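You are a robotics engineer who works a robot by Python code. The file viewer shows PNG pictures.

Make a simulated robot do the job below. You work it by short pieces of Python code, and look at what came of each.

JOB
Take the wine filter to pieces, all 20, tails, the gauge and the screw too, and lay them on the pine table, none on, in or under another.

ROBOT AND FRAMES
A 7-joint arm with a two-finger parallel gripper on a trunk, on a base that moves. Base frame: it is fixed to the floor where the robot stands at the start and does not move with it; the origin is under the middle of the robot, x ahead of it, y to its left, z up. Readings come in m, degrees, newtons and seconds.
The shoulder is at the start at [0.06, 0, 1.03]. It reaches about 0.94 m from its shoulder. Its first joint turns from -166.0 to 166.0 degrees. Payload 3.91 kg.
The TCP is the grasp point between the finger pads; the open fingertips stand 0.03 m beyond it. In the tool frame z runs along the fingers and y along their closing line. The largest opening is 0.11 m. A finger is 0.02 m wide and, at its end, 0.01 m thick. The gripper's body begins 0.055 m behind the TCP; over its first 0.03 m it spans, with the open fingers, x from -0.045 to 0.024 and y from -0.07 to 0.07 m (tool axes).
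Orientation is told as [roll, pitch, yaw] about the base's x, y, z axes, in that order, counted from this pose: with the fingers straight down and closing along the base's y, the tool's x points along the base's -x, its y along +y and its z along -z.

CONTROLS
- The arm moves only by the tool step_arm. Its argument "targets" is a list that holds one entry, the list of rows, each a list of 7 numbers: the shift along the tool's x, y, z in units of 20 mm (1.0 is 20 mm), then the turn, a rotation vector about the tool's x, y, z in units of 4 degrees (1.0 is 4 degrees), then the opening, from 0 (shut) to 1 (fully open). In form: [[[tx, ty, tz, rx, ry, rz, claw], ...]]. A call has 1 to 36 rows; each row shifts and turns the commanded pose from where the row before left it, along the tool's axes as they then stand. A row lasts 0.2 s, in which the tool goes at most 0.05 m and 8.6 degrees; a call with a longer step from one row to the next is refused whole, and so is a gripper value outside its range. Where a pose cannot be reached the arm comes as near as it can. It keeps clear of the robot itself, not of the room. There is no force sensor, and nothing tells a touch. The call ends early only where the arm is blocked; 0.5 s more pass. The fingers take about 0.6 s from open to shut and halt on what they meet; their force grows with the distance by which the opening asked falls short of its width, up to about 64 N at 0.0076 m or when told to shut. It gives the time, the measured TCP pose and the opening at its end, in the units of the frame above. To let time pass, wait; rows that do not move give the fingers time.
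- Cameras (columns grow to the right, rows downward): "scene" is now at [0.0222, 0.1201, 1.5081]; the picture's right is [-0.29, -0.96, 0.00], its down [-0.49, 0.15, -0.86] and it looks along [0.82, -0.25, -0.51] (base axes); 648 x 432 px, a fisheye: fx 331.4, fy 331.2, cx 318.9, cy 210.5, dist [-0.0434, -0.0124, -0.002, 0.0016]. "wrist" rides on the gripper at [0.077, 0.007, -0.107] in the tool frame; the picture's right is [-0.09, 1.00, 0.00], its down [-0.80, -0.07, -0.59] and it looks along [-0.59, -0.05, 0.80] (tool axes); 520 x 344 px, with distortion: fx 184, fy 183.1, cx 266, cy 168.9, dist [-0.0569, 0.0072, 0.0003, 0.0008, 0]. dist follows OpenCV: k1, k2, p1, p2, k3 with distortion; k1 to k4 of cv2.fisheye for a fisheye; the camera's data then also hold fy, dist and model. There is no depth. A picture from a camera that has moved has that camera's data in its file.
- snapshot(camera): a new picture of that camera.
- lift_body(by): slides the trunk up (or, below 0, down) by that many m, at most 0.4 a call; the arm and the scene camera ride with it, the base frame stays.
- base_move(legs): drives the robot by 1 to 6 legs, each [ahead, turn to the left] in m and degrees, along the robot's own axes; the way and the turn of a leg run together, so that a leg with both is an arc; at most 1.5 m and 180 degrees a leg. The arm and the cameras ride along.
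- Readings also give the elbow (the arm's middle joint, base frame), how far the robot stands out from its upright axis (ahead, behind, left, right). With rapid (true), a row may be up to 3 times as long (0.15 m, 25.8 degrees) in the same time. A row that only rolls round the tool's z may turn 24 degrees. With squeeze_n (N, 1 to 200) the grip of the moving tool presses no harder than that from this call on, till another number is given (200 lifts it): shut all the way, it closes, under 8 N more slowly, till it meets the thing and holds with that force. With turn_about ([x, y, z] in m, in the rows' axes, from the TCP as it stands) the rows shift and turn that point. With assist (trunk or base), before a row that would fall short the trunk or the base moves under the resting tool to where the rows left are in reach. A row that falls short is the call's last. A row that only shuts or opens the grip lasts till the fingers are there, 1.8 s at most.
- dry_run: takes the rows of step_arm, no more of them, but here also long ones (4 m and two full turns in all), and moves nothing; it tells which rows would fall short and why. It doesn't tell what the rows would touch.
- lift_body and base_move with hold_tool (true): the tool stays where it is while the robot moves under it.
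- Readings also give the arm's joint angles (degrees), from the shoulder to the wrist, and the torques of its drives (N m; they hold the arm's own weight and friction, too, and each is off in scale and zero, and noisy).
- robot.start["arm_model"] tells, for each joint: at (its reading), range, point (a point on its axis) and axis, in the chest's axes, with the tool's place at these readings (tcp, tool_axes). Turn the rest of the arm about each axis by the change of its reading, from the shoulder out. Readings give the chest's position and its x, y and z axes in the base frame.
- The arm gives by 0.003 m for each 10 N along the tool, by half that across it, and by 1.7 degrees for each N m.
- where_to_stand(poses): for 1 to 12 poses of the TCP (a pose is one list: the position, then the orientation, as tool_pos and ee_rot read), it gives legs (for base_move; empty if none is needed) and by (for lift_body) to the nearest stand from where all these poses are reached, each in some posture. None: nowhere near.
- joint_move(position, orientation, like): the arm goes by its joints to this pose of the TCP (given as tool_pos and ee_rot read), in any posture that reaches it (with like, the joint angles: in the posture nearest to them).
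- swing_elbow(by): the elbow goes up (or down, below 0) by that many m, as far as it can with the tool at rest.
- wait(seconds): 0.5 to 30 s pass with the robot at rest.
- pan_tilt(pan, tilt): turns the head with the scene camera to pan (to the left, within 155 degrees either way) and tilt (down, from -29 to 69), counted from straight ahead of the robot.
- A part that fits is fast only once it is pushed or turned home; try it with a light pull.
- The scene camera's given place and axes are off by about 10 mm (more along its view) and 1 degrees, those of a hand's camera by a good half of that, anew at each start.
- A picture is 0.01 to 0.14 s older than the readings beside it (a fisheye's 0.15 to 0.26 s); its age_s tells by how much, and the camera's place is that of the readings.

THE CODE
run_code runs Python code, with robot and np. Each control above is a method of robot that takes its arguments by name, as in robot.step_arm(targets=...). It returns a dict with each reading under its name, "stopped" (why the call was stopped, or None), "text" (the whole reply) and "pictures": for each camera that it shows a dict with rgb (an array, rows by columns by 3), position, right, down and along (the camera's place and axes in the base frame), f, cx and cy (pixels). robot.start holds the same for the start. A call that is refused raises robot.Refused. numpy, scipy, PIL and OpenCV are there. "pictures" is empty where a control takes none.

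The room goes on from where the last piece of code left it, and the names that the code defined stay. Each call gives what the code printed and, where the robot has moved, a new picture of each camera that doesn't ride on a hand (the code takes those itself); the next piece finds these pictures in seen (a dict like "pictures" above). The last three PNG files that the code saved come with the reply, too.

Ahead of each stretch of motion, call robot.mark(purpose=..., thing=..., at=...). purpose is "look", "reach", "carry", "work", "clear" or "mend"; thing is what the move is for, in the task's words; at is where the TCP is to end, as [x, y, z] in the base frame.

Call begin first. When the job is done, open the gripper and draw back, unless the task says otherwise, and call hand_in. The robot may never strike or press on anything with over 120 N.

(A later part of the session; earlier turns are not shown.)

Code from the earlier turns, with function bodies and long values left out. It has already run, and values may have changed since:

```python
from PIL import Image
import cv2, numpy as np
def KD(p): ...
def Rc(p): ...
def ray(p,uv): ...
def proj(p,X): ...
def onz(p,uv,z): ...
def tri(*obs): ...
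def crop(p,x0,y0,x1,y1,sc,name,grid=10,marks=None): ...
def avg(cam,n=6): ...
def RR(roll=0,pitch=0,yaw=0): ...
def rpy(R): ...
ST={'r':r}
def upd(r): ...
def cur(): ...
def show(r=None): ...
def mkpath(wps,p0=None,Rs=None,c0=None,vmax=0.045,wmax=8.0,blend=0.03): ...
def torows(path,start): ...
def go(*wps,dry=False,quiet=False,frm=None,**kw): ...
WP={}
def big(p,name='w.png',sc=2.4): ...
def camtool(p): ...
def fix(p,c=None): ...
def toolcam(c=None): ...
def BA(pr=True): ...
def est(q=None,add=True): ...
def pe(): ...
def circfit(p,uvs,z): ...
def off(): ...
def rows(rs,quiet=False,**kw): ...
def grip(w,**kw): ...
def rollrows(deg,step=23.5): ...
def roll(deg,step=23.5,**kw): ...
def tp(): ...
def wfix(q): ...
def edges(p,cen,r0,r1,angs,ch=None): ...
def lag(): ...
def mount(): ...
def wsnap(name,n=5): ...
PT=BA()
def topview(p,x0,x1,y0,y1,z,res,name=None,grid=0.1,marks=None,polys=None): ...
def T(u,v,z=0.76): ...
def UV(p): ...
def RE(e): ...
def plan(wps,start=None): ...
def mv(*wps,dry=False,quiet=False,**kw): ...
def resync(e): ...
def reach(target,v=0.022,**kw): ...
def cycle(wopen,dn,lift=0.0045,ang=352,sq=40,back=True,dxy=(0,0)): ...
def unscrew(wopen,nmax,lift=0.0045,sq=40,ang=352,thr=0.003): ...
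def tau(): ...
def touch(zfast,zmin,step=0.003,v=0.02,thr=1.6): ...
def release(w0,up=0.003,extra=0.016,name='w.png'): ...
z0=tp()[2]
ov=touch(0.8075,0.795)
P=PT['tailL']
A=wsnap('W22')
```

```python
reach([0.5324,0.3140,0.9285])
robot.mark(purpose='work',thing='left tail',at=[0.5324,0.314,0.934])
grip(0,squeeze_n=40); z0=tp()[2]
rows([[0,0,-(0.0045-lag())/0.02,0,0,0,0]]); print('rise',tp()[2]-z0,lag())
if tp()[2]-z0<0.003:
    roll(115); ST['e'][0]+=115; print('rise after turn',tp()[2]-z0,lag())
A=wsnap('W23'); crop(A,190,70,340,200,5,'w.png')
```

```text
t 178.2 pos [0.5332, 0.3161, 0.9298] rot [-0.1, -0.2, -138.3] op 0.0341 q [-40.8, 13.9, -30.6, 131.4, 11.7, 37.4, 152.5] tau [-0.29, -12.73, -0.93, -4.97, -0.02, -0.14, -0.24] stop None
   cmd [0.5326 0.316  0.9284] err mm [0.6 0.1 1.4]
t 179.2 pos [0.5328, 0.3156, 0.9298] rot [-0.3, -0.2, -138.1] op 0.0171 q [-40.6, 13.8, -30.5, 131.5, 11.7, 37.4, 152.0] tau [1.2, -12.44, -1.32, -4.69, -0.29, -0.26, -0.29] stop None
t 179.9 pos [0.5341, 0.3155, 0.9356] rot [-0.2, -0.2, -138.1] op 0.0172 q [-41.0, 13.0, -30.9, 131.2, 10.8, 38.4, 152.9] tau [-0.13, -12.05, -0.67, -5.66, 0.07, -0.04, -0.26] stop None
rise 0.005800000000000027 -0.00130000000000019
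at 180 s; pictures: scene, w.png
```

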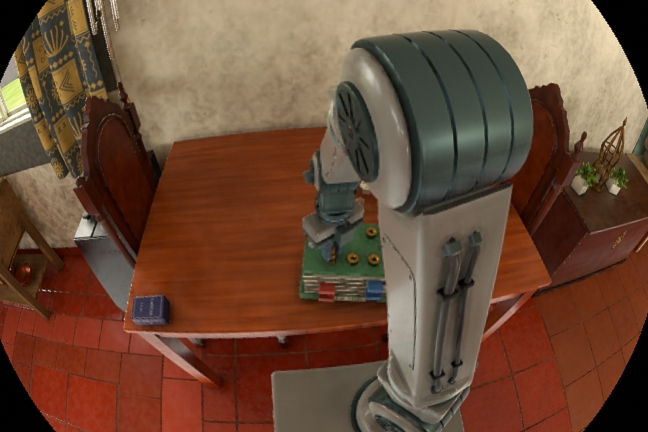

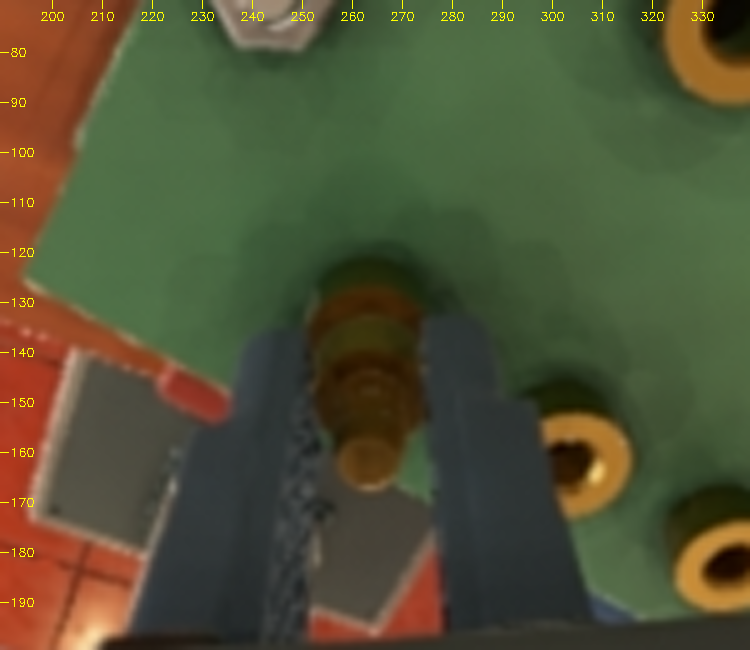

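```python
robot.mark(purpose='carry',thing='left tail',at=list(T(0.29,-0.055,0.805)))
mv(dict(d=[0,0,0.014],v=0.008),dict(d=[0,0,0.022],v=0.022),dict(p=T(0.285,-0.052,0.97),yaw=-155),dict(p=T(0.29,-0.055,0.83),yaw=-162))
ov=touch(0.8055,0.795,step=0.0025); print(ov)
if ov is not None:
    robot.mark(purpose='clear',thing='left tail',at=list(T(0.29,-0.055,0.85)))
    release(0.018,up=0.002,name='w0.png')
cR=np.array([0.579,0.181]); cL=np.array([0.569,0.360])
ims=[]
for c,ks in ((cR,('W19','W16','W2','W21')),(cL,('W22','W16','W2','W5'))):
    ims.append(np.hstack([topview(fix(WP[k]),c[0]-0.016,c[0]+0.01599,c[1]-0.016,c[1]+0.01599,0.891,0.0001,grid=0.005)[:320,:320] for k in ks]))
Image.fromarray(np.vstack(ims)).save('t.png')
```

```text
t 182.9 pos [0.7366, 0.2383, 0.8313] rot [-0.1, 0.1, -162.1] op 0.0172 q [-16.6, 45.7, -29.3, 99.7, 31.2, 42.8, 146.1] tau [0.01, -22.78, -3.17, -5.1, -0.02, -0.08, -0.31] stop None
   cmd [0.7375 0.2393 0.83  ] err mm [-0.9 -1.   1.3]
z 0.8057 lag -0.2 [  0.23 -23.38  -2.87  -5.01   0.11  -0.14  -0.32]
z 0.8048 lag -1.8 [ -0.16 -20.87  -2.48  -4.24   0.2   -0.39  -0.29]
0.0015999999999998238
at 186 s; pictures: scene, w0.png, t.png
```

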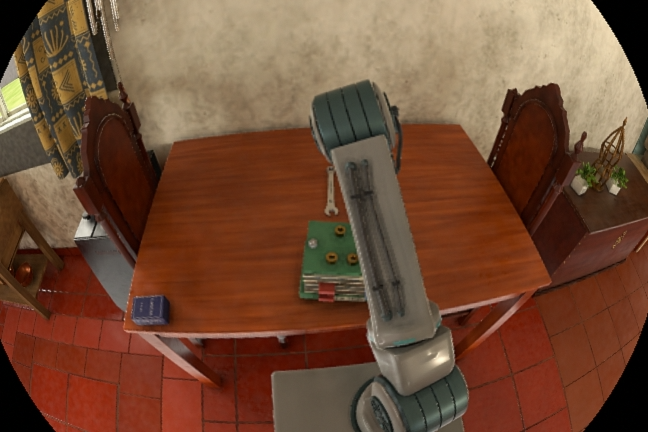

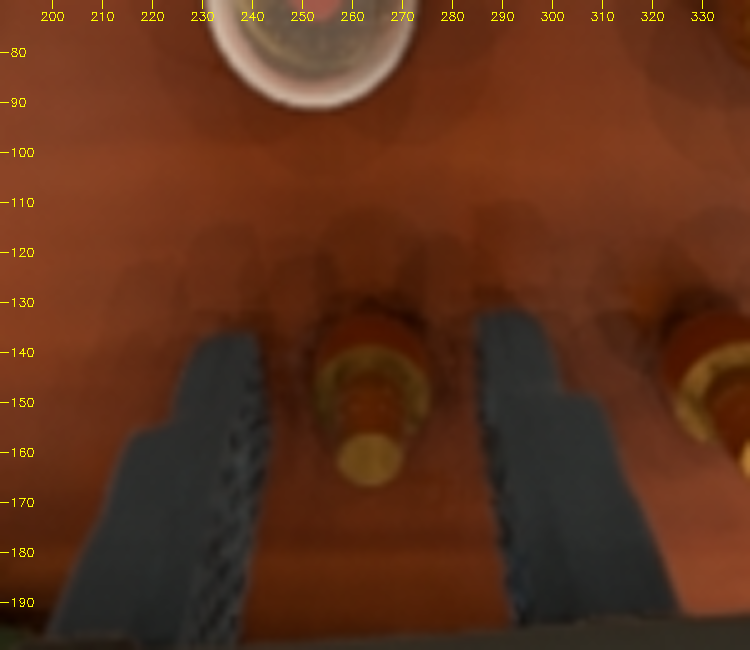

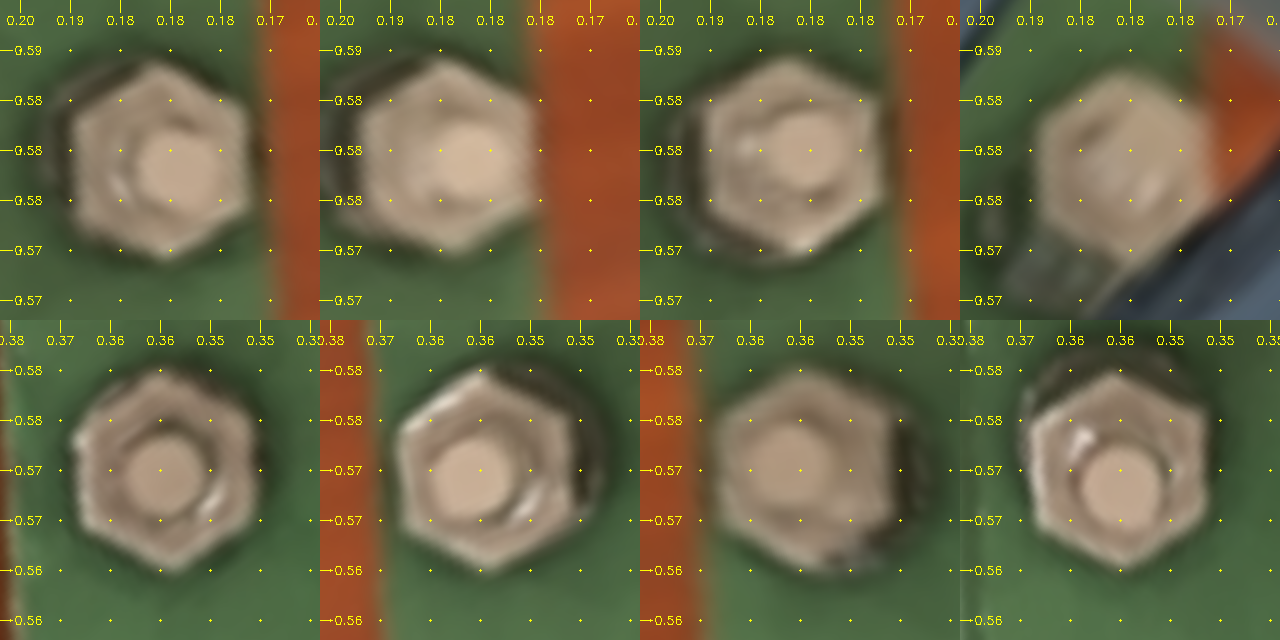

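```python
mv(dict(d=[0,0,0.04],v=0.03),quiet=True)
NL=np.array([0.5694,0.3595]); NR=np.array([0.579,0.181])
robot.mark(purpose='reach',thing='left nut',at=[*NL,0.914])
mv(dict(p=T(0.275,-0.04,0.945),yaw=-148),dict(p=[NL[0],NL[1]+0.001,0.95],yaw=-117,c=0.03))
A=wsnap('W24'); crop(A,190,70,340,200,6,'w.png',marks=proj(A,np.array([[*NL,0.8895]]+[[NL[0]+0.0098*np.cos(a),NL[1]+0.0098*np.sin(a),0.8895] for a in np.radians(np.arange(3,360,60))])))
```

```text
t 189.1 pos [0.5702, 0.3604, 0.9505] rot [0.2, -0.1, -116.9] op 0.0306 q [-38.3, 17.3, -25.2, 120.9, 10.4, 43.8, 136.1] tau [0.43, -14.25, -0.58, -6.03, 0.09, -0.16, -0.33] stop None
   cmd [0.5694 0.3605 0.95  ] err mm [ 0.8 -0.1  0.5]
at 189 s; pictures: scene, w.png
```

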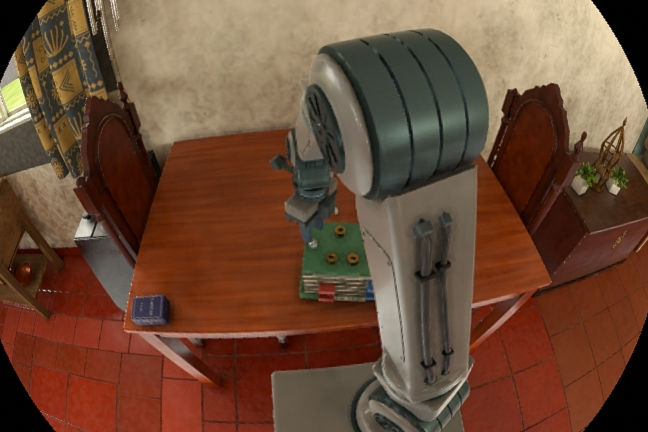

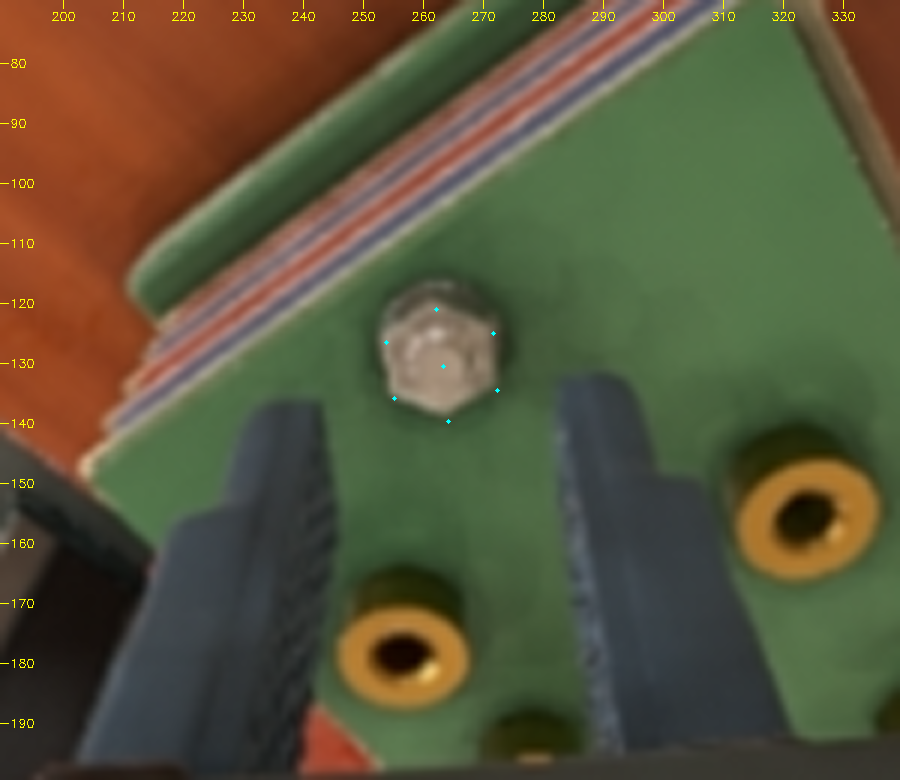

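```python
reach([0.5695,0.3599,0.9135])
ov=touch(1.0,0.902,step=0.002,thr=1.2); print(ov)
```

```text
t 190.0 pos [0.5678, 0.3598, 0.9148] rot [0.1, -0.2, -116.9] op 0.0306 q [-36.7, 21.3, -23.6, 122.9, 13.5, 38.2, 133.5] tau [-0.04, -15.37, -0.77, -5.37, 0.13, -0.25, -0.28] stop None
   cmd [0.5689 0.36   0.9133] err mm [-1.1 -0.2  1.5]
z 0.9148 lag -1.5 [ -0.04 -15.37  -0.77  -5.37   0.13  -0.25  -0.28]
z 0.9128 lag -1.5 [  0.27 -15.55  -0.89  -5.19   0.11  -0.16  -0.31]
z 0.9124 lag -3.1 [  0.44 -13.85  -0.45  -4.95   0.13  -0.2   -0.34]
0.0015999999999998238
at 191 s; pictures: scene
```

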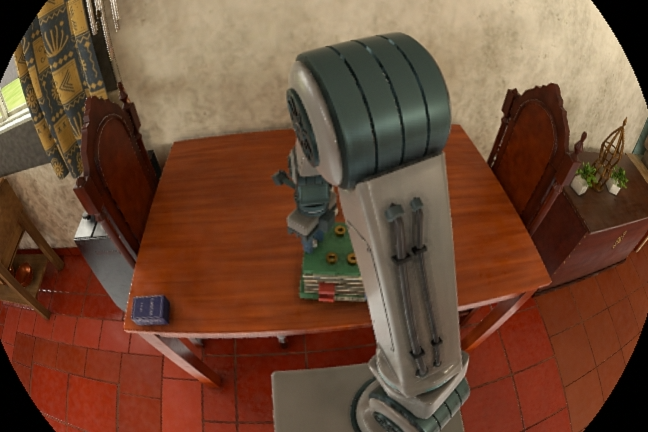

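```python
robot.mark(purpose='work',thing='left nut',at=[*NL,0.915])
mv(dict(d=[0.0007,0,0.0043]))
grip(0,squeeze_n=200)
A=wsnap('W25'); crop(A,190,70,340,200,5,'w0.png')
for i in range(3):
    roll(3); ST['e'][0]+=3
    if abs(tau()[6]+0.3)>1.0: break
A=wsnap('W26'); crop(A,190,70,340,200,5,'w.png')
```

```text
t 191.5 pos [0.5704, 0.3583, 0.9141] rot [0.1, -0.1, -116.9] op 0.0306 q [-36.6, 21.4, -23.6, 122.7, 13.5, 38.3, 133.3] tau [-0.3, -15.55, -1.05, -5.35, -0.01, -0.12, -0.25] stop None
   cmd [0.5696 0.36   0.9136] err mm [ 0.8 -1.7  0.5]
t 192.1 pos [0.5695, 0.3597, 0.9138] rot [-0.1, 0.0, -116.9] op 0.0157 q [-36.5, 21.4, -23.5, 122.7, 13.6, 38.4, 133.3] tau [0.55, -15.84, -1.72, -5.84, -0.13, -0.77, -0.3] stop None
t 192.6 pos [0.5695, 0.3596, 0.9138] rot [-0.1, -0.1, -114.6] op 0.0157 q [-36.0, 21.3, -23.0, 122.7, 13.3, 38.4, 131.2] tau [2.05, -16.78, -2.22, -6.49, -0.62, -0.68, -0.48] stop None
t 193.2 pos [0.5696, 0.3596, 0.9138] rot [0.0, 0.0, -111.5] op 0.0157 q [-35.5, 21.2, -22.3, 122.7, 12.9, 38.3, 128.5] tau [1.72, -16.99, -1.89, -5.51, -0.55, -0.37, -0.49] stop None
t 193.8 pos [0.5696, 0.3596, 0.9138] rot [0.0, -0.1, -108.4] op 0.0157 q [-34.9, 21.2, -21.6, 122.7, 12.5, 38.3, 125.8] tau [1.42, -15.61, -1.66, -5.4, -0.56, 0.0, -0.42] stop None
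at 194 s; pictures: scene, w0.png, w.png
```

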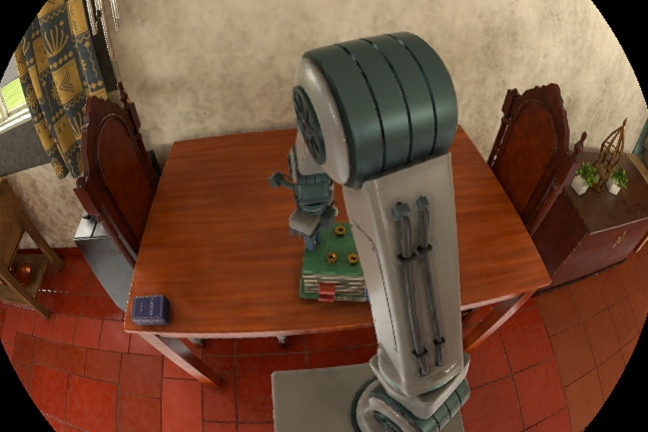

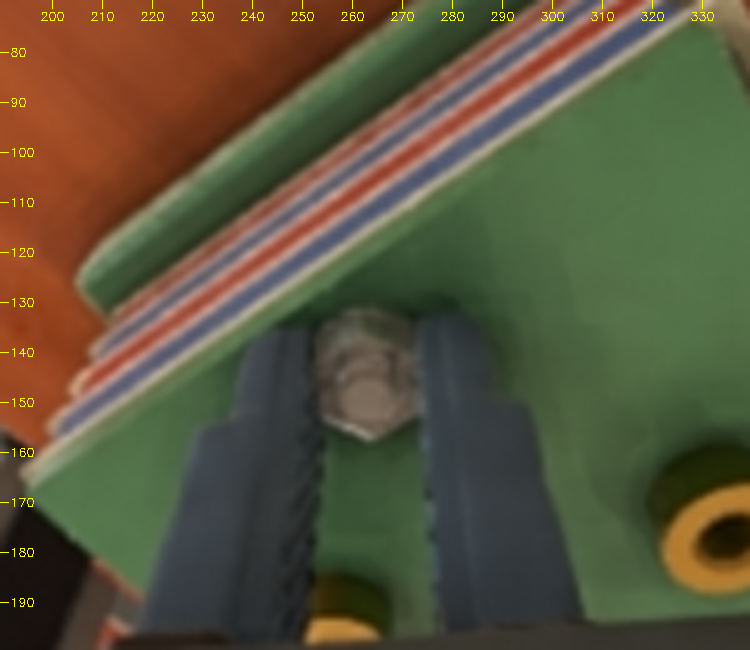

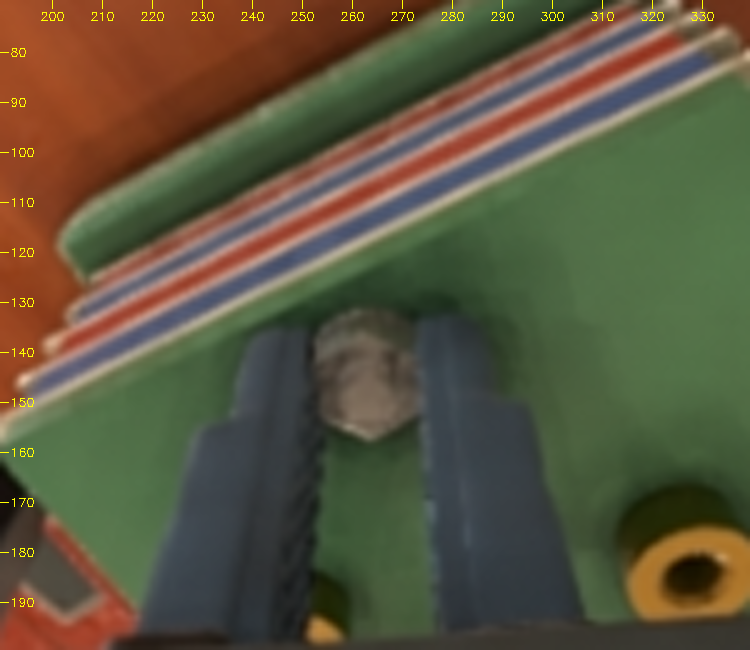

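```python
z0=tp()[2]
roll(60); ST['e'][0]+=60
rows([[0,0,-(0.004-lag())/0.02,0,0,0,0]]+rollrows(253)); ST['e'][0]+=253
print(ST['e'],'rise',tp()[2]-z0,lag())
A=wsnap('W27'); crop(A,190,70,340,200,5,'w0.png')
rise=cycle(0.029,lag()+0.0003,lift=0.0045,sq=45,ang=355)
A=wsnap('W28'); crop(A,190,70,340,200,5,'w.png')
```

```text
t 194.9 pos [0.571, 0.3603, 0.9141] rot [0.0, -0.1, -47.7] op 0.0157 q [-23.3, 20.1, -8.1, 122.6, 4.4, 37.6, 72.5] tau [1.44, -15.71, -0.8, -4.1, -0.37, 0.31, -0.34] stop None
t 197.6 pos [0.5687, 0.3601, 0.9166] rot [-0.2, -0.3, -155.0] op 0.0157 q [24.3, 27.3, 48.7, 122.7, -30.1, 42.8, -148.4] tau [2.51, -18.33, 2.7, -7.94, -0.69, 0.13, -0.28] stop None
[205.   0.   0.] rise 0.0028000000000000247 0.0014999999999999458
grip [0.5693 0.3593 0.9166] op 0.0161 -> [0.5689 0.3608 0.9202] rise 3.6 lag 0.9 op 0.0159 [-0.4, -0.1, -155.2] [2.59, -18.02, 2.21, -7.67, -0.73, 0.31, -0.32] -150.8 None
at 206 s; pictures: scene, w0.png, w.png
```

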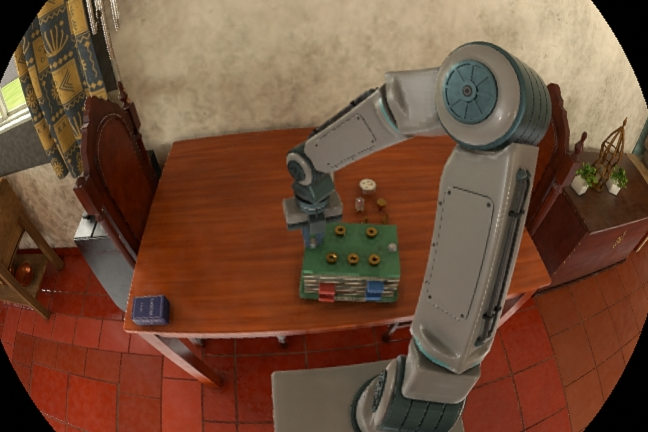

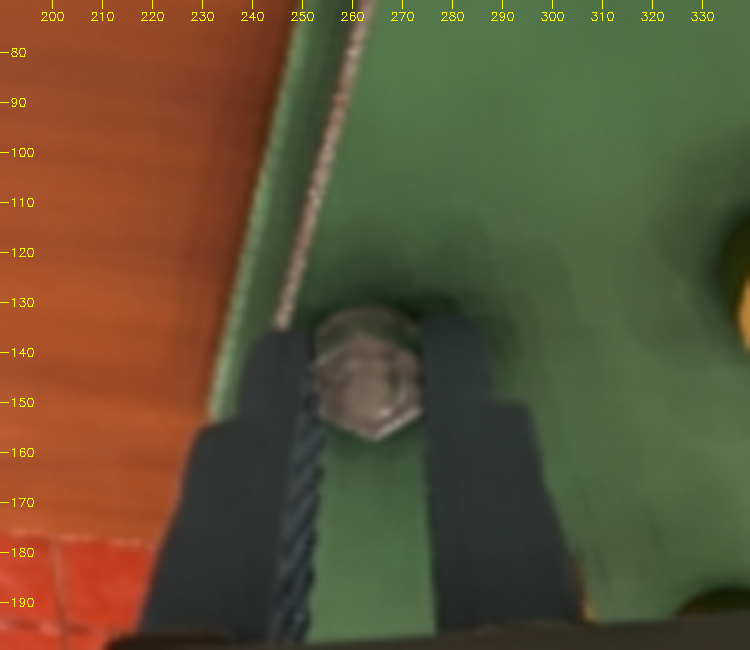

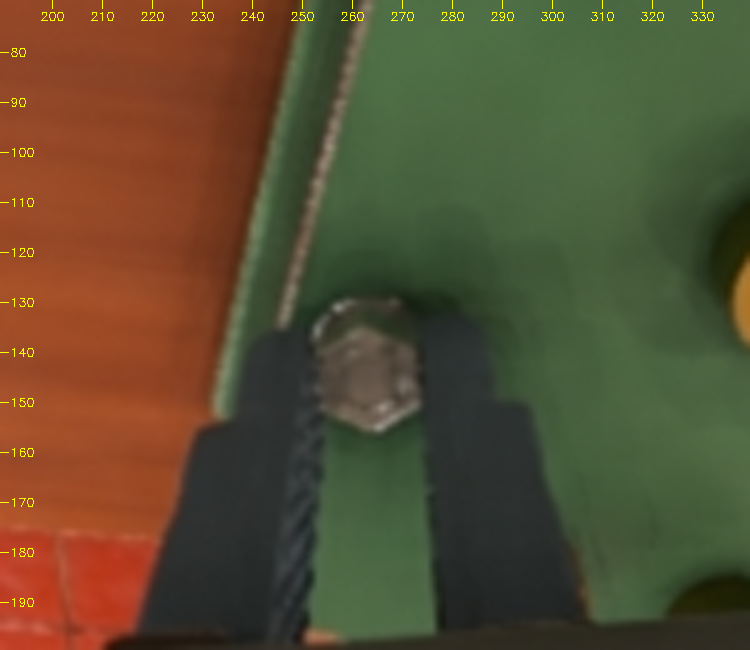

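```python
def stroke(wopen,zc,lift,ang=355,sq=45,dxy=(0,0),name='w.png'):
    c=wopen/0.11; d=ST['cmd'][1].T@np.array([dxy[0],dxy[1],zc-ST['cmd'][0][2]])/0.02
    ST['claw']=c; rs=[[0,0,0,0,0,0,c],[*d,0,0,0,c]][1:]+rollrows(-ang)
    r=rows(rs+[[0,0,0,0,0,0,0]],quiet=True,squeeze_n=sq); p0=tp(); op=r['opening']
    if r['stopped']: return
    rr=rollrows(ang)
    rows([[0,0,-lift/0.02,0,0,0,0]]+rr,quiet=True); r=ST['r']
    print('grip',p0,'op %.4f ->'%op,tp(),'rise %.1f lag %.1f op %.4f'%((tp()[2]-p0[2])*1e3,lag()*1e3,r['opening']),r['ee_rot'],r['joint torques'],r['joint angles'][6],r['stopped'])
    A=wsnap('st'); return cv2.resize(A['rgb'][105:175,228:298],None,fx=6,fy=6,interpolation=cv2.INTER_CUBIC)
ims=[stroke(0.029,0.9164,0.0035,dxy=(-0.0004,0.0007))]
ims.append(stroke(0.029,0.9179,0.0035))
Image.fromarray(np.hstack(ims)).save('w.png')
```

```text
grip [0.5691 0.3601 0.9168] op 0.0161 -> [0.5691 0.3596 0.9194] rise 2.6 lag 0.5 op 0.0163 [-0.2, 0.0, -155.0] [1.64, -16.67, 2.76, -6.79, -0.3, 0.27, -0.31] -151.5 None
grip [0.5693 0.3596 0.9193] op 0.0161 -> [0.5693 0.3604 0.9205] rise 1.2 lag 0.9 op 0.0161 [-0.4, -0.1, -155.0] [0.9, -17.74, 2.42, -6.78, -0.49, 0.0, -0.24] -152.3 None
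at 223 s; pictures: scene, w.png
```

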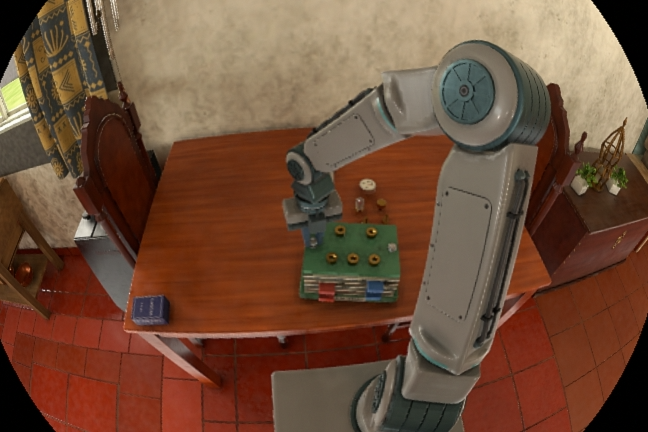

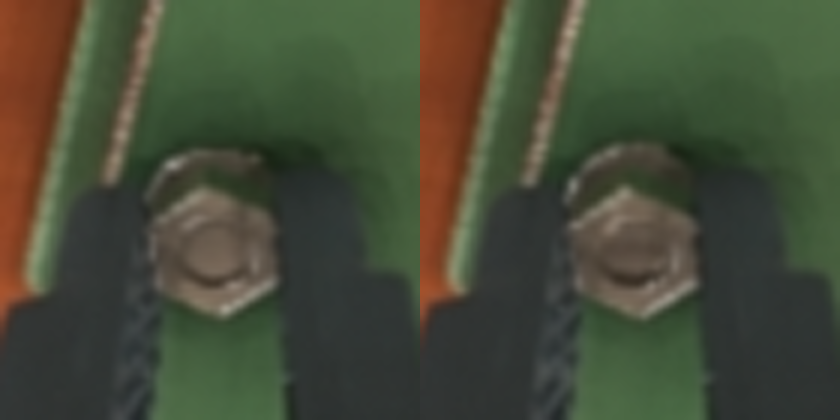

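```python
ims=[]
for zc in (0.9194,0.9209):
    ims.append(stroke(0.029,zc,0.0048))
    if lag()<0.0003 and tau()[1]>-16.8: print('free?'); break
Image.fromarray(np.hstack(ims)).save('w.png')
```

```text
grip [0.5701 0.3602 0.9213] op 0.0177 -> [0.5679 0.3596 0.9233] rise 2.0 lag 0.9 op 0.0160 [-0.2, -0.3, -154.9] [1.66, -17.04, 2.01, -8.38, -0.71, -0.18, -0.33] -154.6 None
grip [0.5689 0.3593 0.922 ] op 0.0160 -> [0.5695 0.3589 0.9266] rise 4.6 lag -0.9 op 0.0156 [-0.1, -0.1, -155.1] [-0.4, -15.11, 2.47, -5.27, 0.05, -0.16, -0.27] -155.9 None
free?
at 240 s; pictures: scene, w.png
```

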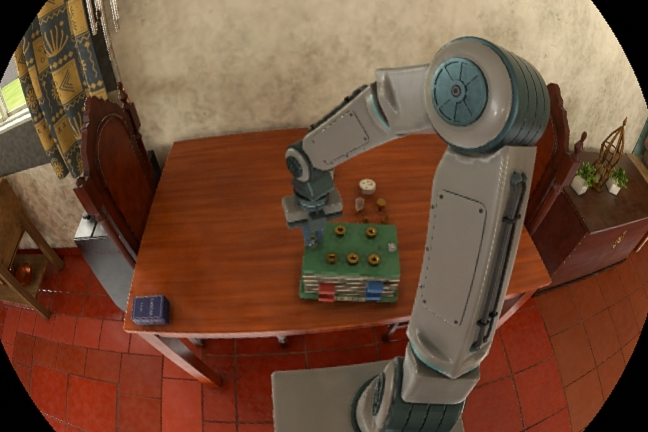

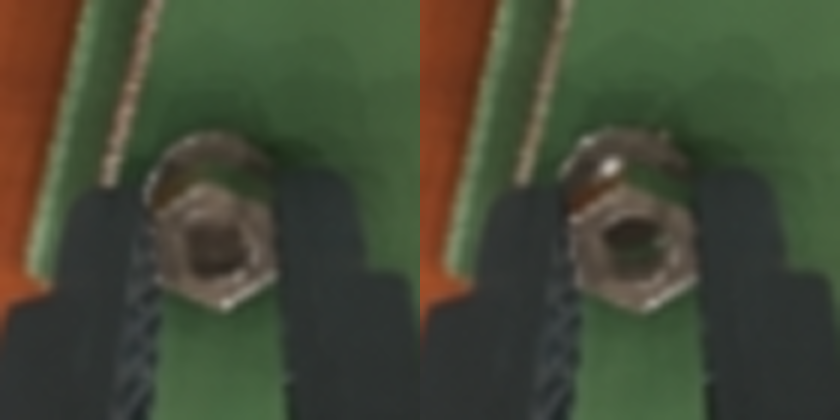

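```python
robot.mark(purpose='carry',thing='left nut',at=list(T(0.41,0.13,0.788)))
mv(dict(d=[0,0,0.008],v=0.005),dict(d=[0,0,0.022],v=0.022))
A=wsnap('W29'); crop(A,190,70,340,200,6,'w0.png')
if ST['r']['opening']>0.012 and abs(lag())<0.003:
    mv(dict(p=T(0.34,0.125,0.955),yaw=135),dict(p=T(0.41,0.13,0.87),yaw=75),dict(p=T(0.41,0.13,0.81),yaw=30))
    ov=touch(0.792,0.778,step=0.003); print(ov)
    A=wsnap('W30'); crop(A,190,70,340,200,6,'w.png')
```

```text
t 240.8 pos [0.5706, 0.3594, 0.9578] rot [-0.1, -0.1, -155.3] op 0.0156 q [20.0, 19.5, 42.2, 120.7, -18.0, 46.1, -158.9] tau [-0.09, -13.66, 2.32, -5.72, 0.14, -0.04, -0.3] stop None
   cmd [0.5692 0.3607 0.9557] err mm [ 1.4 -1.3  2.1]
t 245.9 pos [0.8153, 0.4442, 0.8107] rot [0.0, 0.2, 30.1] op 0.0156 q [-13.9, 61.6, -2.9, 62.1, 3.0, 56.6, -6.5] tau [0.39, -28.81, 0.3, -6.94, -0.01, -0.18, -0.31] stop None
   cmd [0.8145 0.446  0.81  ] err mm [ 0.8 -1.8  0.7]
z 0.7932 lag -1.2 [  0.29 -28.34   0.16  -6.57   0.08  -0.2   -0.34]
z 0.7912 lag -2.2 [ -0.2  -25.75  -0.01  -6.4    0.05  -0.43  -0.26]
0.0009999999999998899
at 247 s; pictures: scene, w0.png, w.png
```

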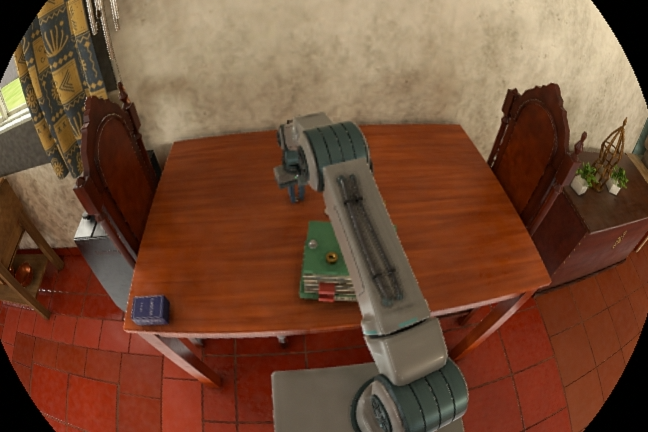

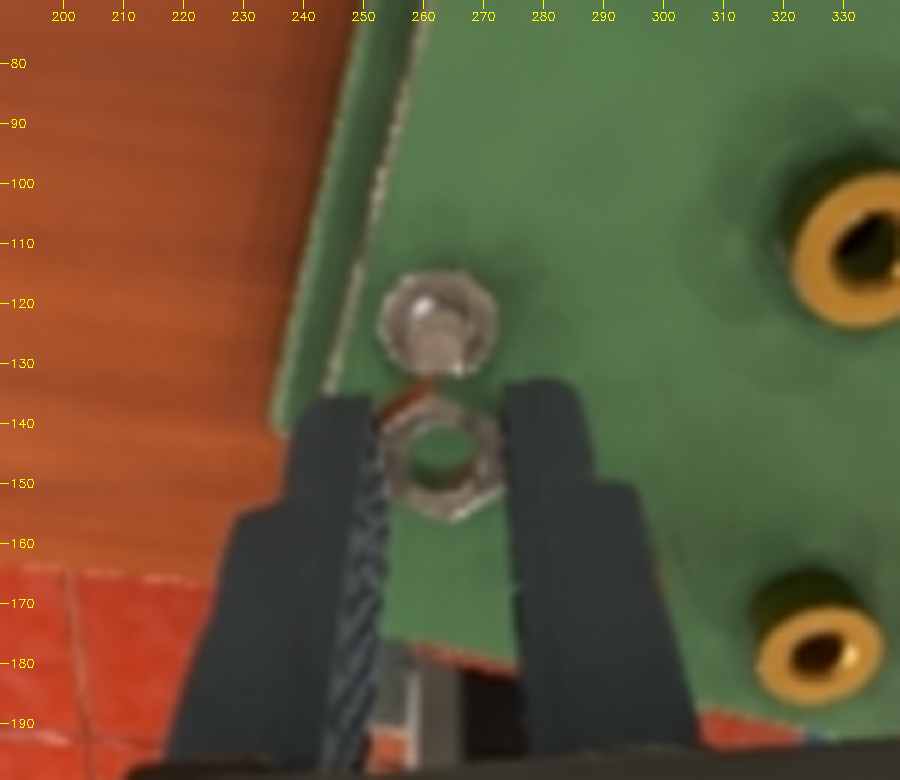

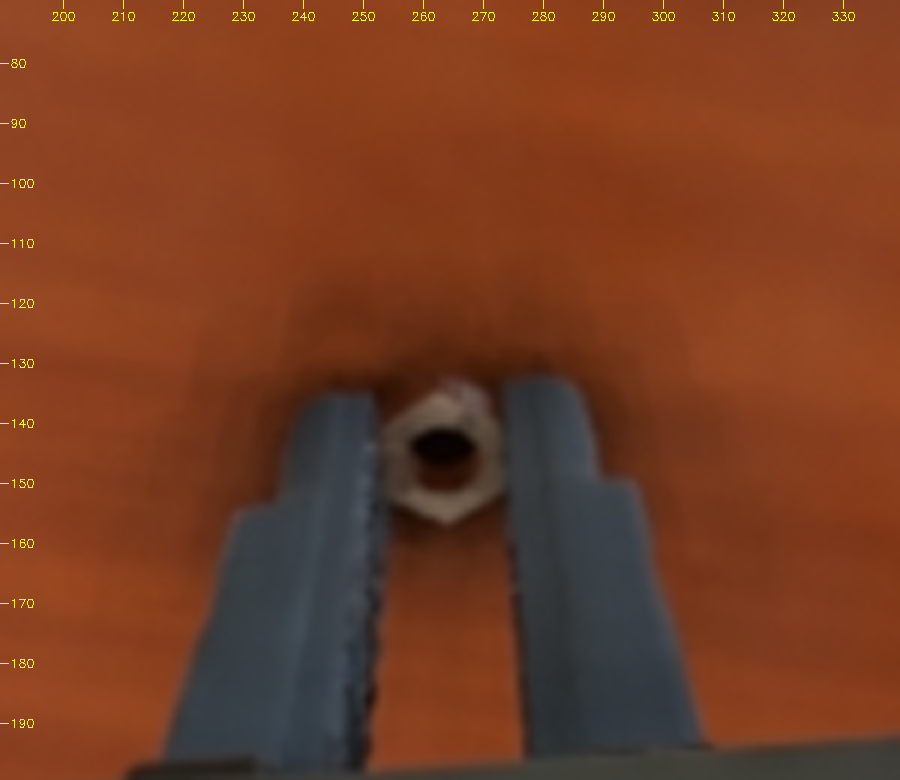

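```python
robot.mark(purpose='clear',thing='left nut',at=list(T(0.41,0.13,0.83)))
mv(dict(d=[0,0,0.0015],c=0.022,n=2),dict(d=[0,0,0.004],c=0.032,n=1),dict(d=[0,0,0.04],v=0.04),quiet=True)
robot.mark(purpose='reach',thing='left washer',at=[*NL,0.9124])
mv(dict(p=T(0.31,0.12,0.945),yaw=-20),dict(p=[NL[0],NL[1]+0.001,0.945],yaw=-70,c=0.034),dict(p=[NL[0],NL[1]+0.001,0.917],v=0.016))
A=wsnap('W31'); crop(A,190,70,340,200,6,'w.png',marks=proj(A,np.array([[NL[0]+0.0105*np.cos(a),NL[1]+0.0105*np.sin(a),0.8844] for a in np.radians(np.arange(3,360,30))])))
```

```text
t 251.7 pos [0.5698, 0.3602, 0.9193] rot [0.3, 0.1, -70.3] op 0.0342 q [-40.8, 21.6, -28.7, 122.8, 16.5, 39.0, 83.9] tau [0.01, -15.75, -1.2, -5.41, 0.06, -0.09, -0.31] stop None
   cmd [0.5694 0.3605 0.917 ] err mm [ 0.4 -0.3  2.3]
at 252 s; pictures: scene, w.png
```

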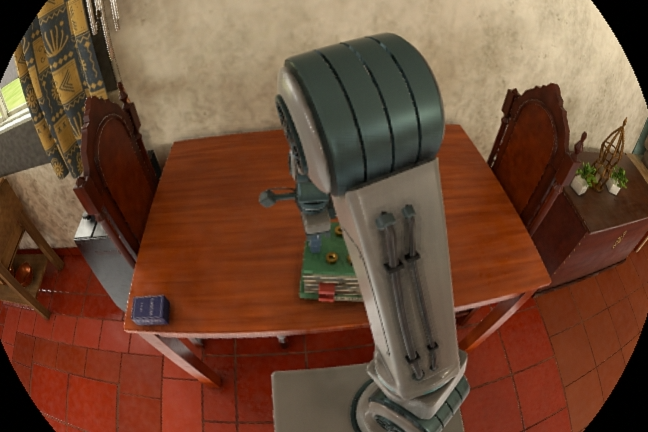

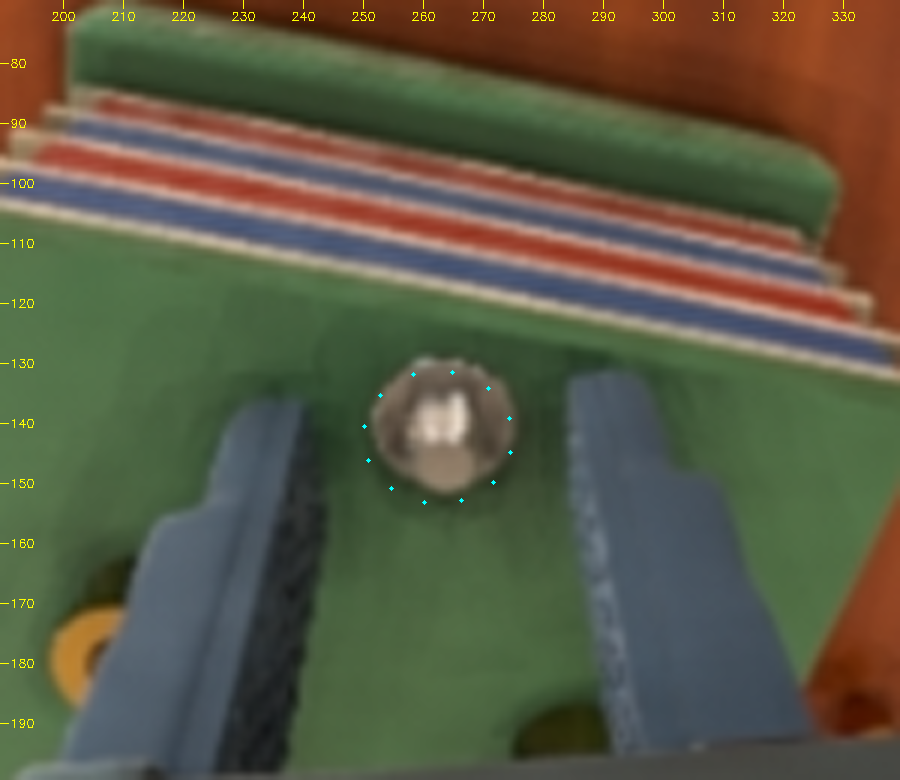

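```python
mv(dict(d=[0.0003,0.0005,-0.0068],v=0.004))
grip(0,squeeze_n=20)
robot.mark(purpose='carry',thing='left washer',at=list(T(0.365,0.13,0.79)))
mv(dict(d=[0,0,0.018],v=0.006),dict(d=[0,0,0.018],v=0.018))
A=wsnap('W32'); crop(A,190,70,340,200,6,'w.png')
```

```text
t 252.4 pos [0.571, 0.3593, 0.9128] rot [0.3, 0.1, -70.3] op 0.0342 q [-40.4, 22.4, -28.2, 123.0, 17.1, 38.1, 83.4] tau [-0.05, -15.63, -1.4, -5.3, 0.04, -0.08, -0.3] stop None
   cmd [0.5697 0.361  0.9102] err mm [ 1.3 -1.7  2.6]
t 254.1 pos [0.5707, 0.3593, 0.9127] rot [0.0, 0.0, -70.3] op 0.0179 q [-40.4, 22.5, -28.2, 122.9, 17.1, 38.4, 83.3] tau [1.38, -13.48, -1.88, -5.19, -0.18, -0.61, -0.26] stop None
t 255.4 pos [0.5699, 0.3605, 0.9474] rot [0.1, 0.1, -70.4] op 0.0179 q [-42.5, 18.3, -30.3, 121.1, 13.4, 43.7, 86.8] tau [0.32, -14.4, -0.91, -6.05, 0.09, -0.1, -0.29] stop None
   cmd [0.5697 0.361  0.9462] err mm [ 0.2 -0.5  1.2]
at 255 s; pictures: scene, w.png
```

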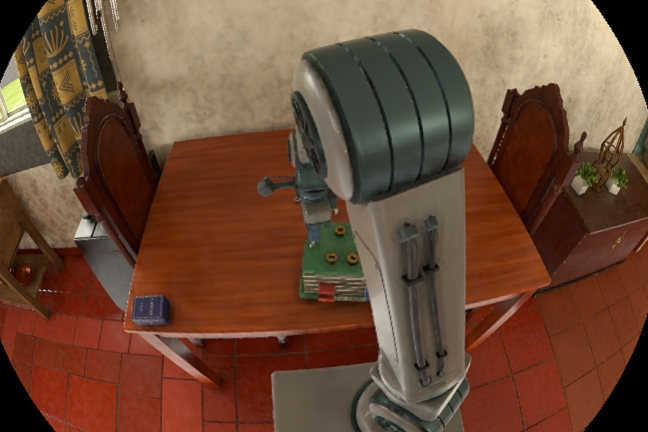

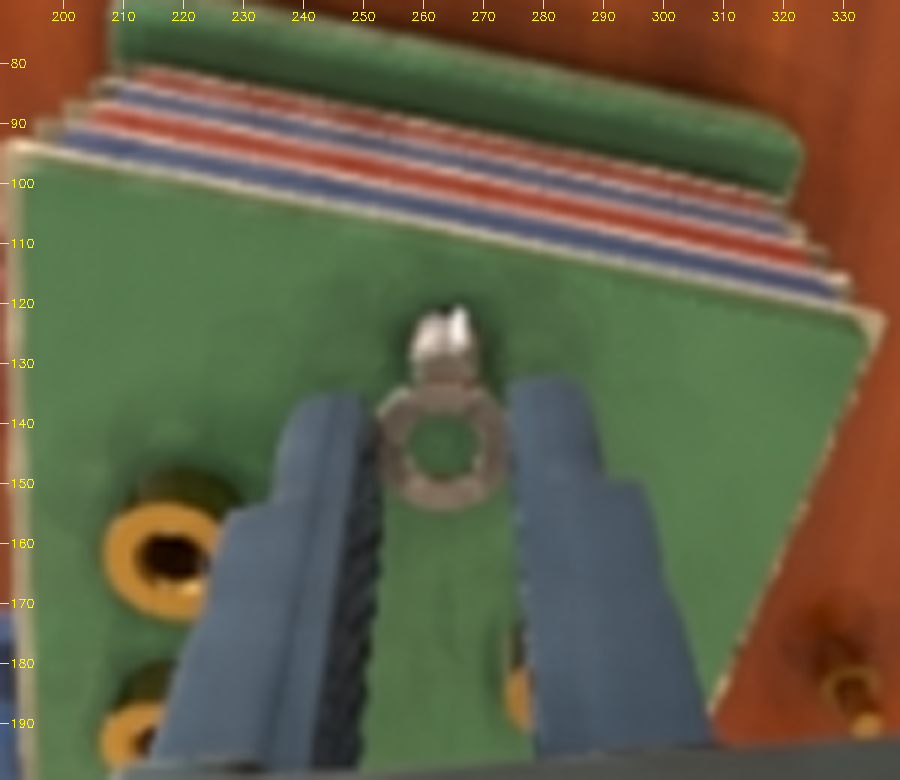

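```python
mv(dict(p=T(0.33,0.125,0.94),yaw=-105),dict(p=T(0.365,0.13,0.81),yaw=-135),quiet=True)
ov=touch(0.7915,0.782,step=0.0025); print(ov)
robot.mark(purpose='clear',thing='left washer',at=list(T(0.365,0.13,0.83)))
mv(dict(d=[0,0,0.0015],c=0.025,n=2),dict(d=[0,0,0.004],c=0.032,n=1),quiet=True)
A=wsnap('W33'); crop(A,190,40,340,200,5,'w0.png')
mv(dict(d=[0,0,0.04],v=0.04),quiet=True)
robot.mark(purpose='reach',thing='right nut',at=[*NR,0.914])
wps=[dict(p=T(0.31,0.09,0.945),yaw=-150),dict(p=[NR[0],NR[1]+0.001,0.95],yaw=-177,c=0.03)]
mv(*wps,dry=True)
mv(*wps)
A=wsnap('W34'); crop(A,190,70,340,200,6,'w.png',marks=proj(A,np.array([[*NR,0.8915]]+[[NR[0]+0.0098*np.cos(a),NR[1]+0.0098*np.sin(a),0.8915] for a in np.radians(np.arange(3,360,60))])))
```

```text
z 0.7936 lag -2.1 [  0.26 -26.47  -3.97  -5.22   0.13  -0.22  -0.32]
z 0.7915 lag -2.5 [  0.3  -26.02  -3.96  -5.07   0.1   -0.21  -0.33]
z 0.7911 lag -4.6 [  0.08 -23.06  -3.38  -4.74   0.16  -0.43  -0.25]
0.0024999999999997247
9 every row is in reach
t 263.5 pos [0.5791, 0.1807, 0.9522] rot [0.0, -0.1, -177.1] op 0.0317 q [-46.6, 21.9, -65.1, 128.3, 28.0, 45.8, 152.5] tau [0.27, -10.36, -2.25, -5.74, 0.09, -0.05, -0.31] stop None
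   cmd [0.579 0.182 0.95 ] err mm [ 0.1 -1.3  2.2]
at 263 s; pictures: scene, w0.png, w.png
```

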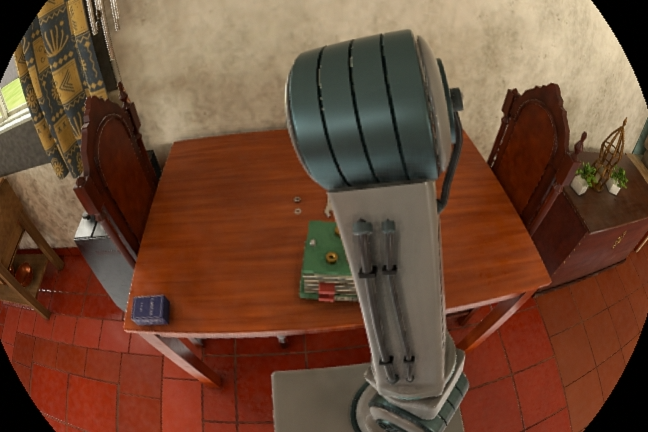

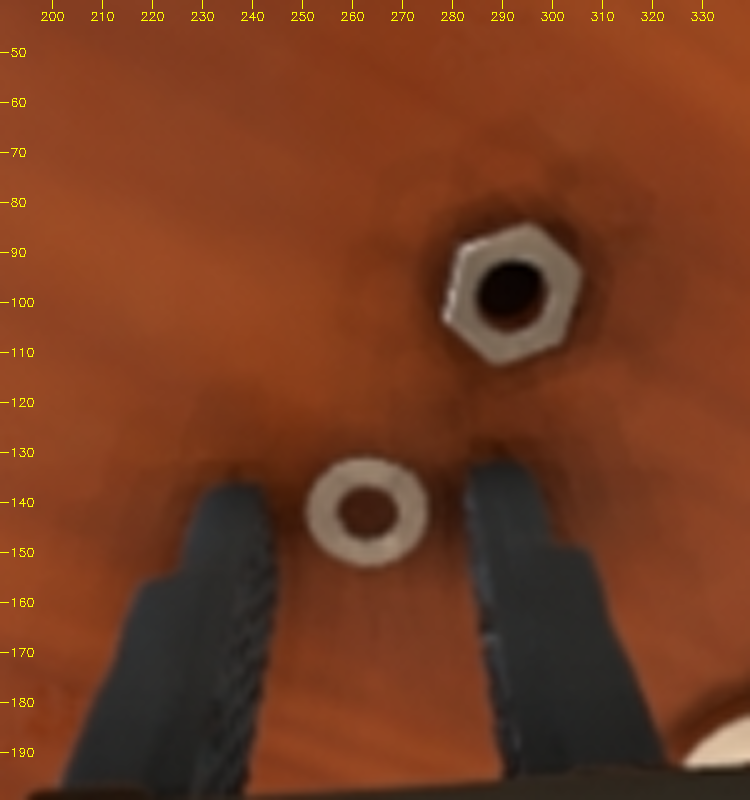

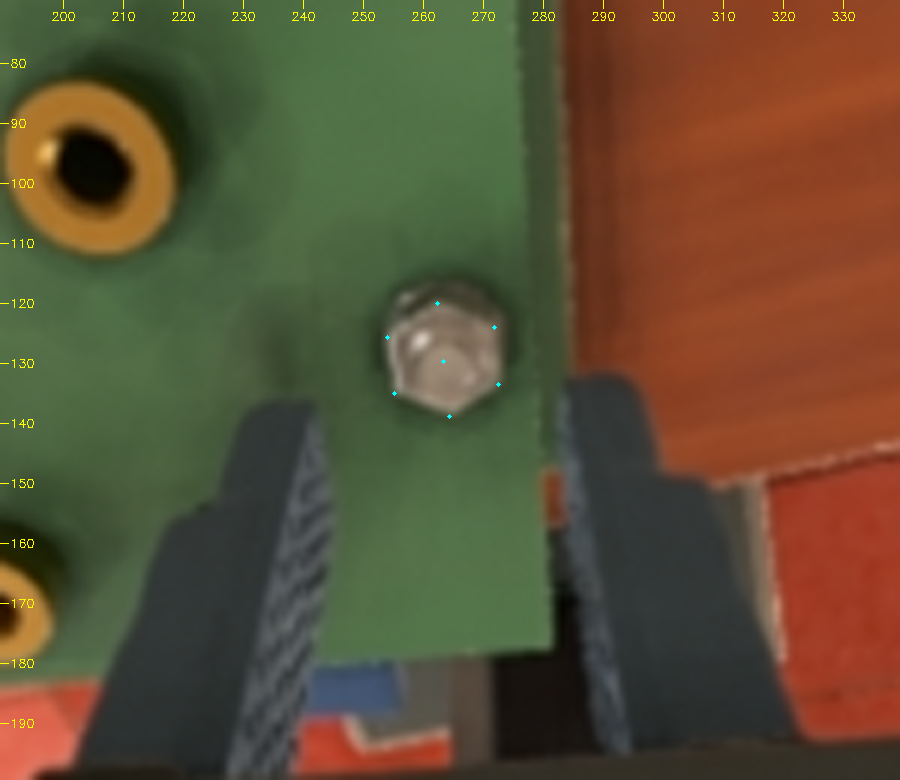

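```python
mv(dict(p=[NR[0],NR[1]+0.0008,0.9135],v=0.016))
robot.mark(purpose='work',thing='right nut',at=[*NR,0.915])
grip(0,squeeze_n=200)
roll(9,step=3); ST['e'][0]+=9
A=wsnap('W35'); crop(A,190,70,340,200,5,'w.png')
print(robot.dry_run(targets=[rollrows(346)])['text'])
```

```text
t 264.6 pos [0.579, 0.1809, 0.9143] rot [0.1, -0.2, -177.1] op 0.0298 q [-40.4, 26.1, -58.7, 130.0, 34.5, 41.4, 146.9] tau [-0.21, -13.05, -3.08, -4.96, -0.01, -0.08, -0.24] stop None
   cmd [0.579  0.1818 0.9135] err mm [ 0.  -0.9  0.8]
t 265.2 pos [0.579, 0.1814, 0.9143] rot [0.0, -0.2, -177.1] op 0.0161 q [-40.4, 26.1, -58.6, 130.0, 34.5, 41.4, 146.9] tau [0.35, -12.89, -3.33, -4.46, -0.13, -0.31, -0.28] stop None
t 266.2 pos [0.579, 0.1814, 0.9144] rot [0.0, -0.2, -168.3] op 0.0161 q [-38.8, 25.0, -56.5, 130.0, 32.8, 40.7, 139.8] tau [1.35, -12.41, -3.18, -4.44, -0.45, -0.56, -0.47] stop None
every row is in reach
at 266 s; pictures: scene, w.png
```

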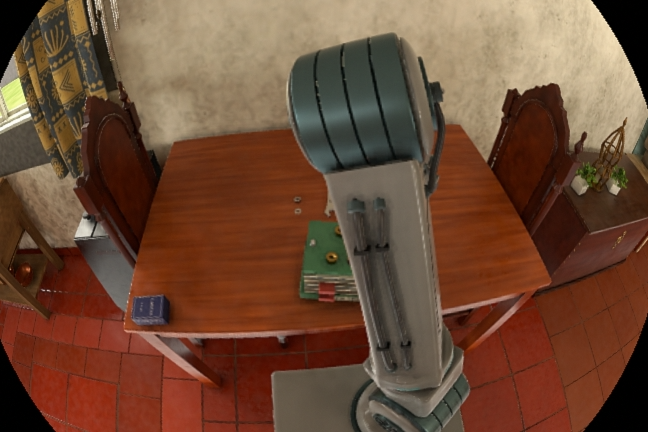

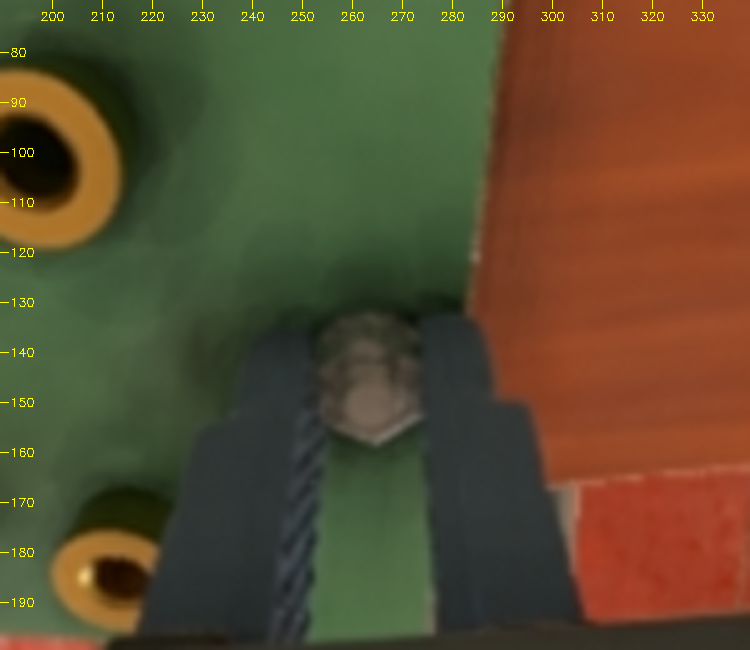

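```python
rows([[0,0,-0.0015/0.02,0,0,0,0]]+rollrows(346)); ST['e'][0]+=346
ims=[]
for k in range(1,4):
    ims.append(stroke(0.029,0.9135+0.0015*k,0.0028))
    if ST['r']['stopped']: break
Image.fromarray(np.hstack(ims)).save('w.png')
```

```text
t 269.8 pos [0.5804, 0.181, 0.9161] rot [0.0, 0.0, 178.3] op 0.0161 q [26.5, 15.9, 18.8, 130.0, -9.0, 35.3, -166.7] tau [0.68, -13.01, 1.1, -5.19, 0.11, -0.08, -0.27] stop None
grip [0.5799 0.1802 0.9155] op 0.0159 -> [0.5785 0.1804 0.9176] rise 2.1 lag 0.2 op 0.0161 [0.1, -0.2, 178.1] [1.43, -15.24, 0.08, -6.32, -0.5, -0.24, -0.32] -167.7 None
grip [0.5782 0.1802 0.9175] op 0.0159 -> [0.5774 0.1805 0.9196] rise 2.1 lag -0.3 op 0.0157 [-0.2, -0.2, 178.3] [0.72, -14.79, 0.1, -7.25, -0.44, -0.36, -0.34] -168.7 None
grip [0.5775 0.1804 0.9196] op 0.0159 -> [0.5794 0.1807 0.9207] rise 1.1 lag 0.1 op 0.0161 [0.2, -0.2, 178.3] [1.29, -15.09, 0.28, -6.19, -0.22, -0.21, -0.32] -169.1 None
at 295 s; pictures: scene, w.png
```

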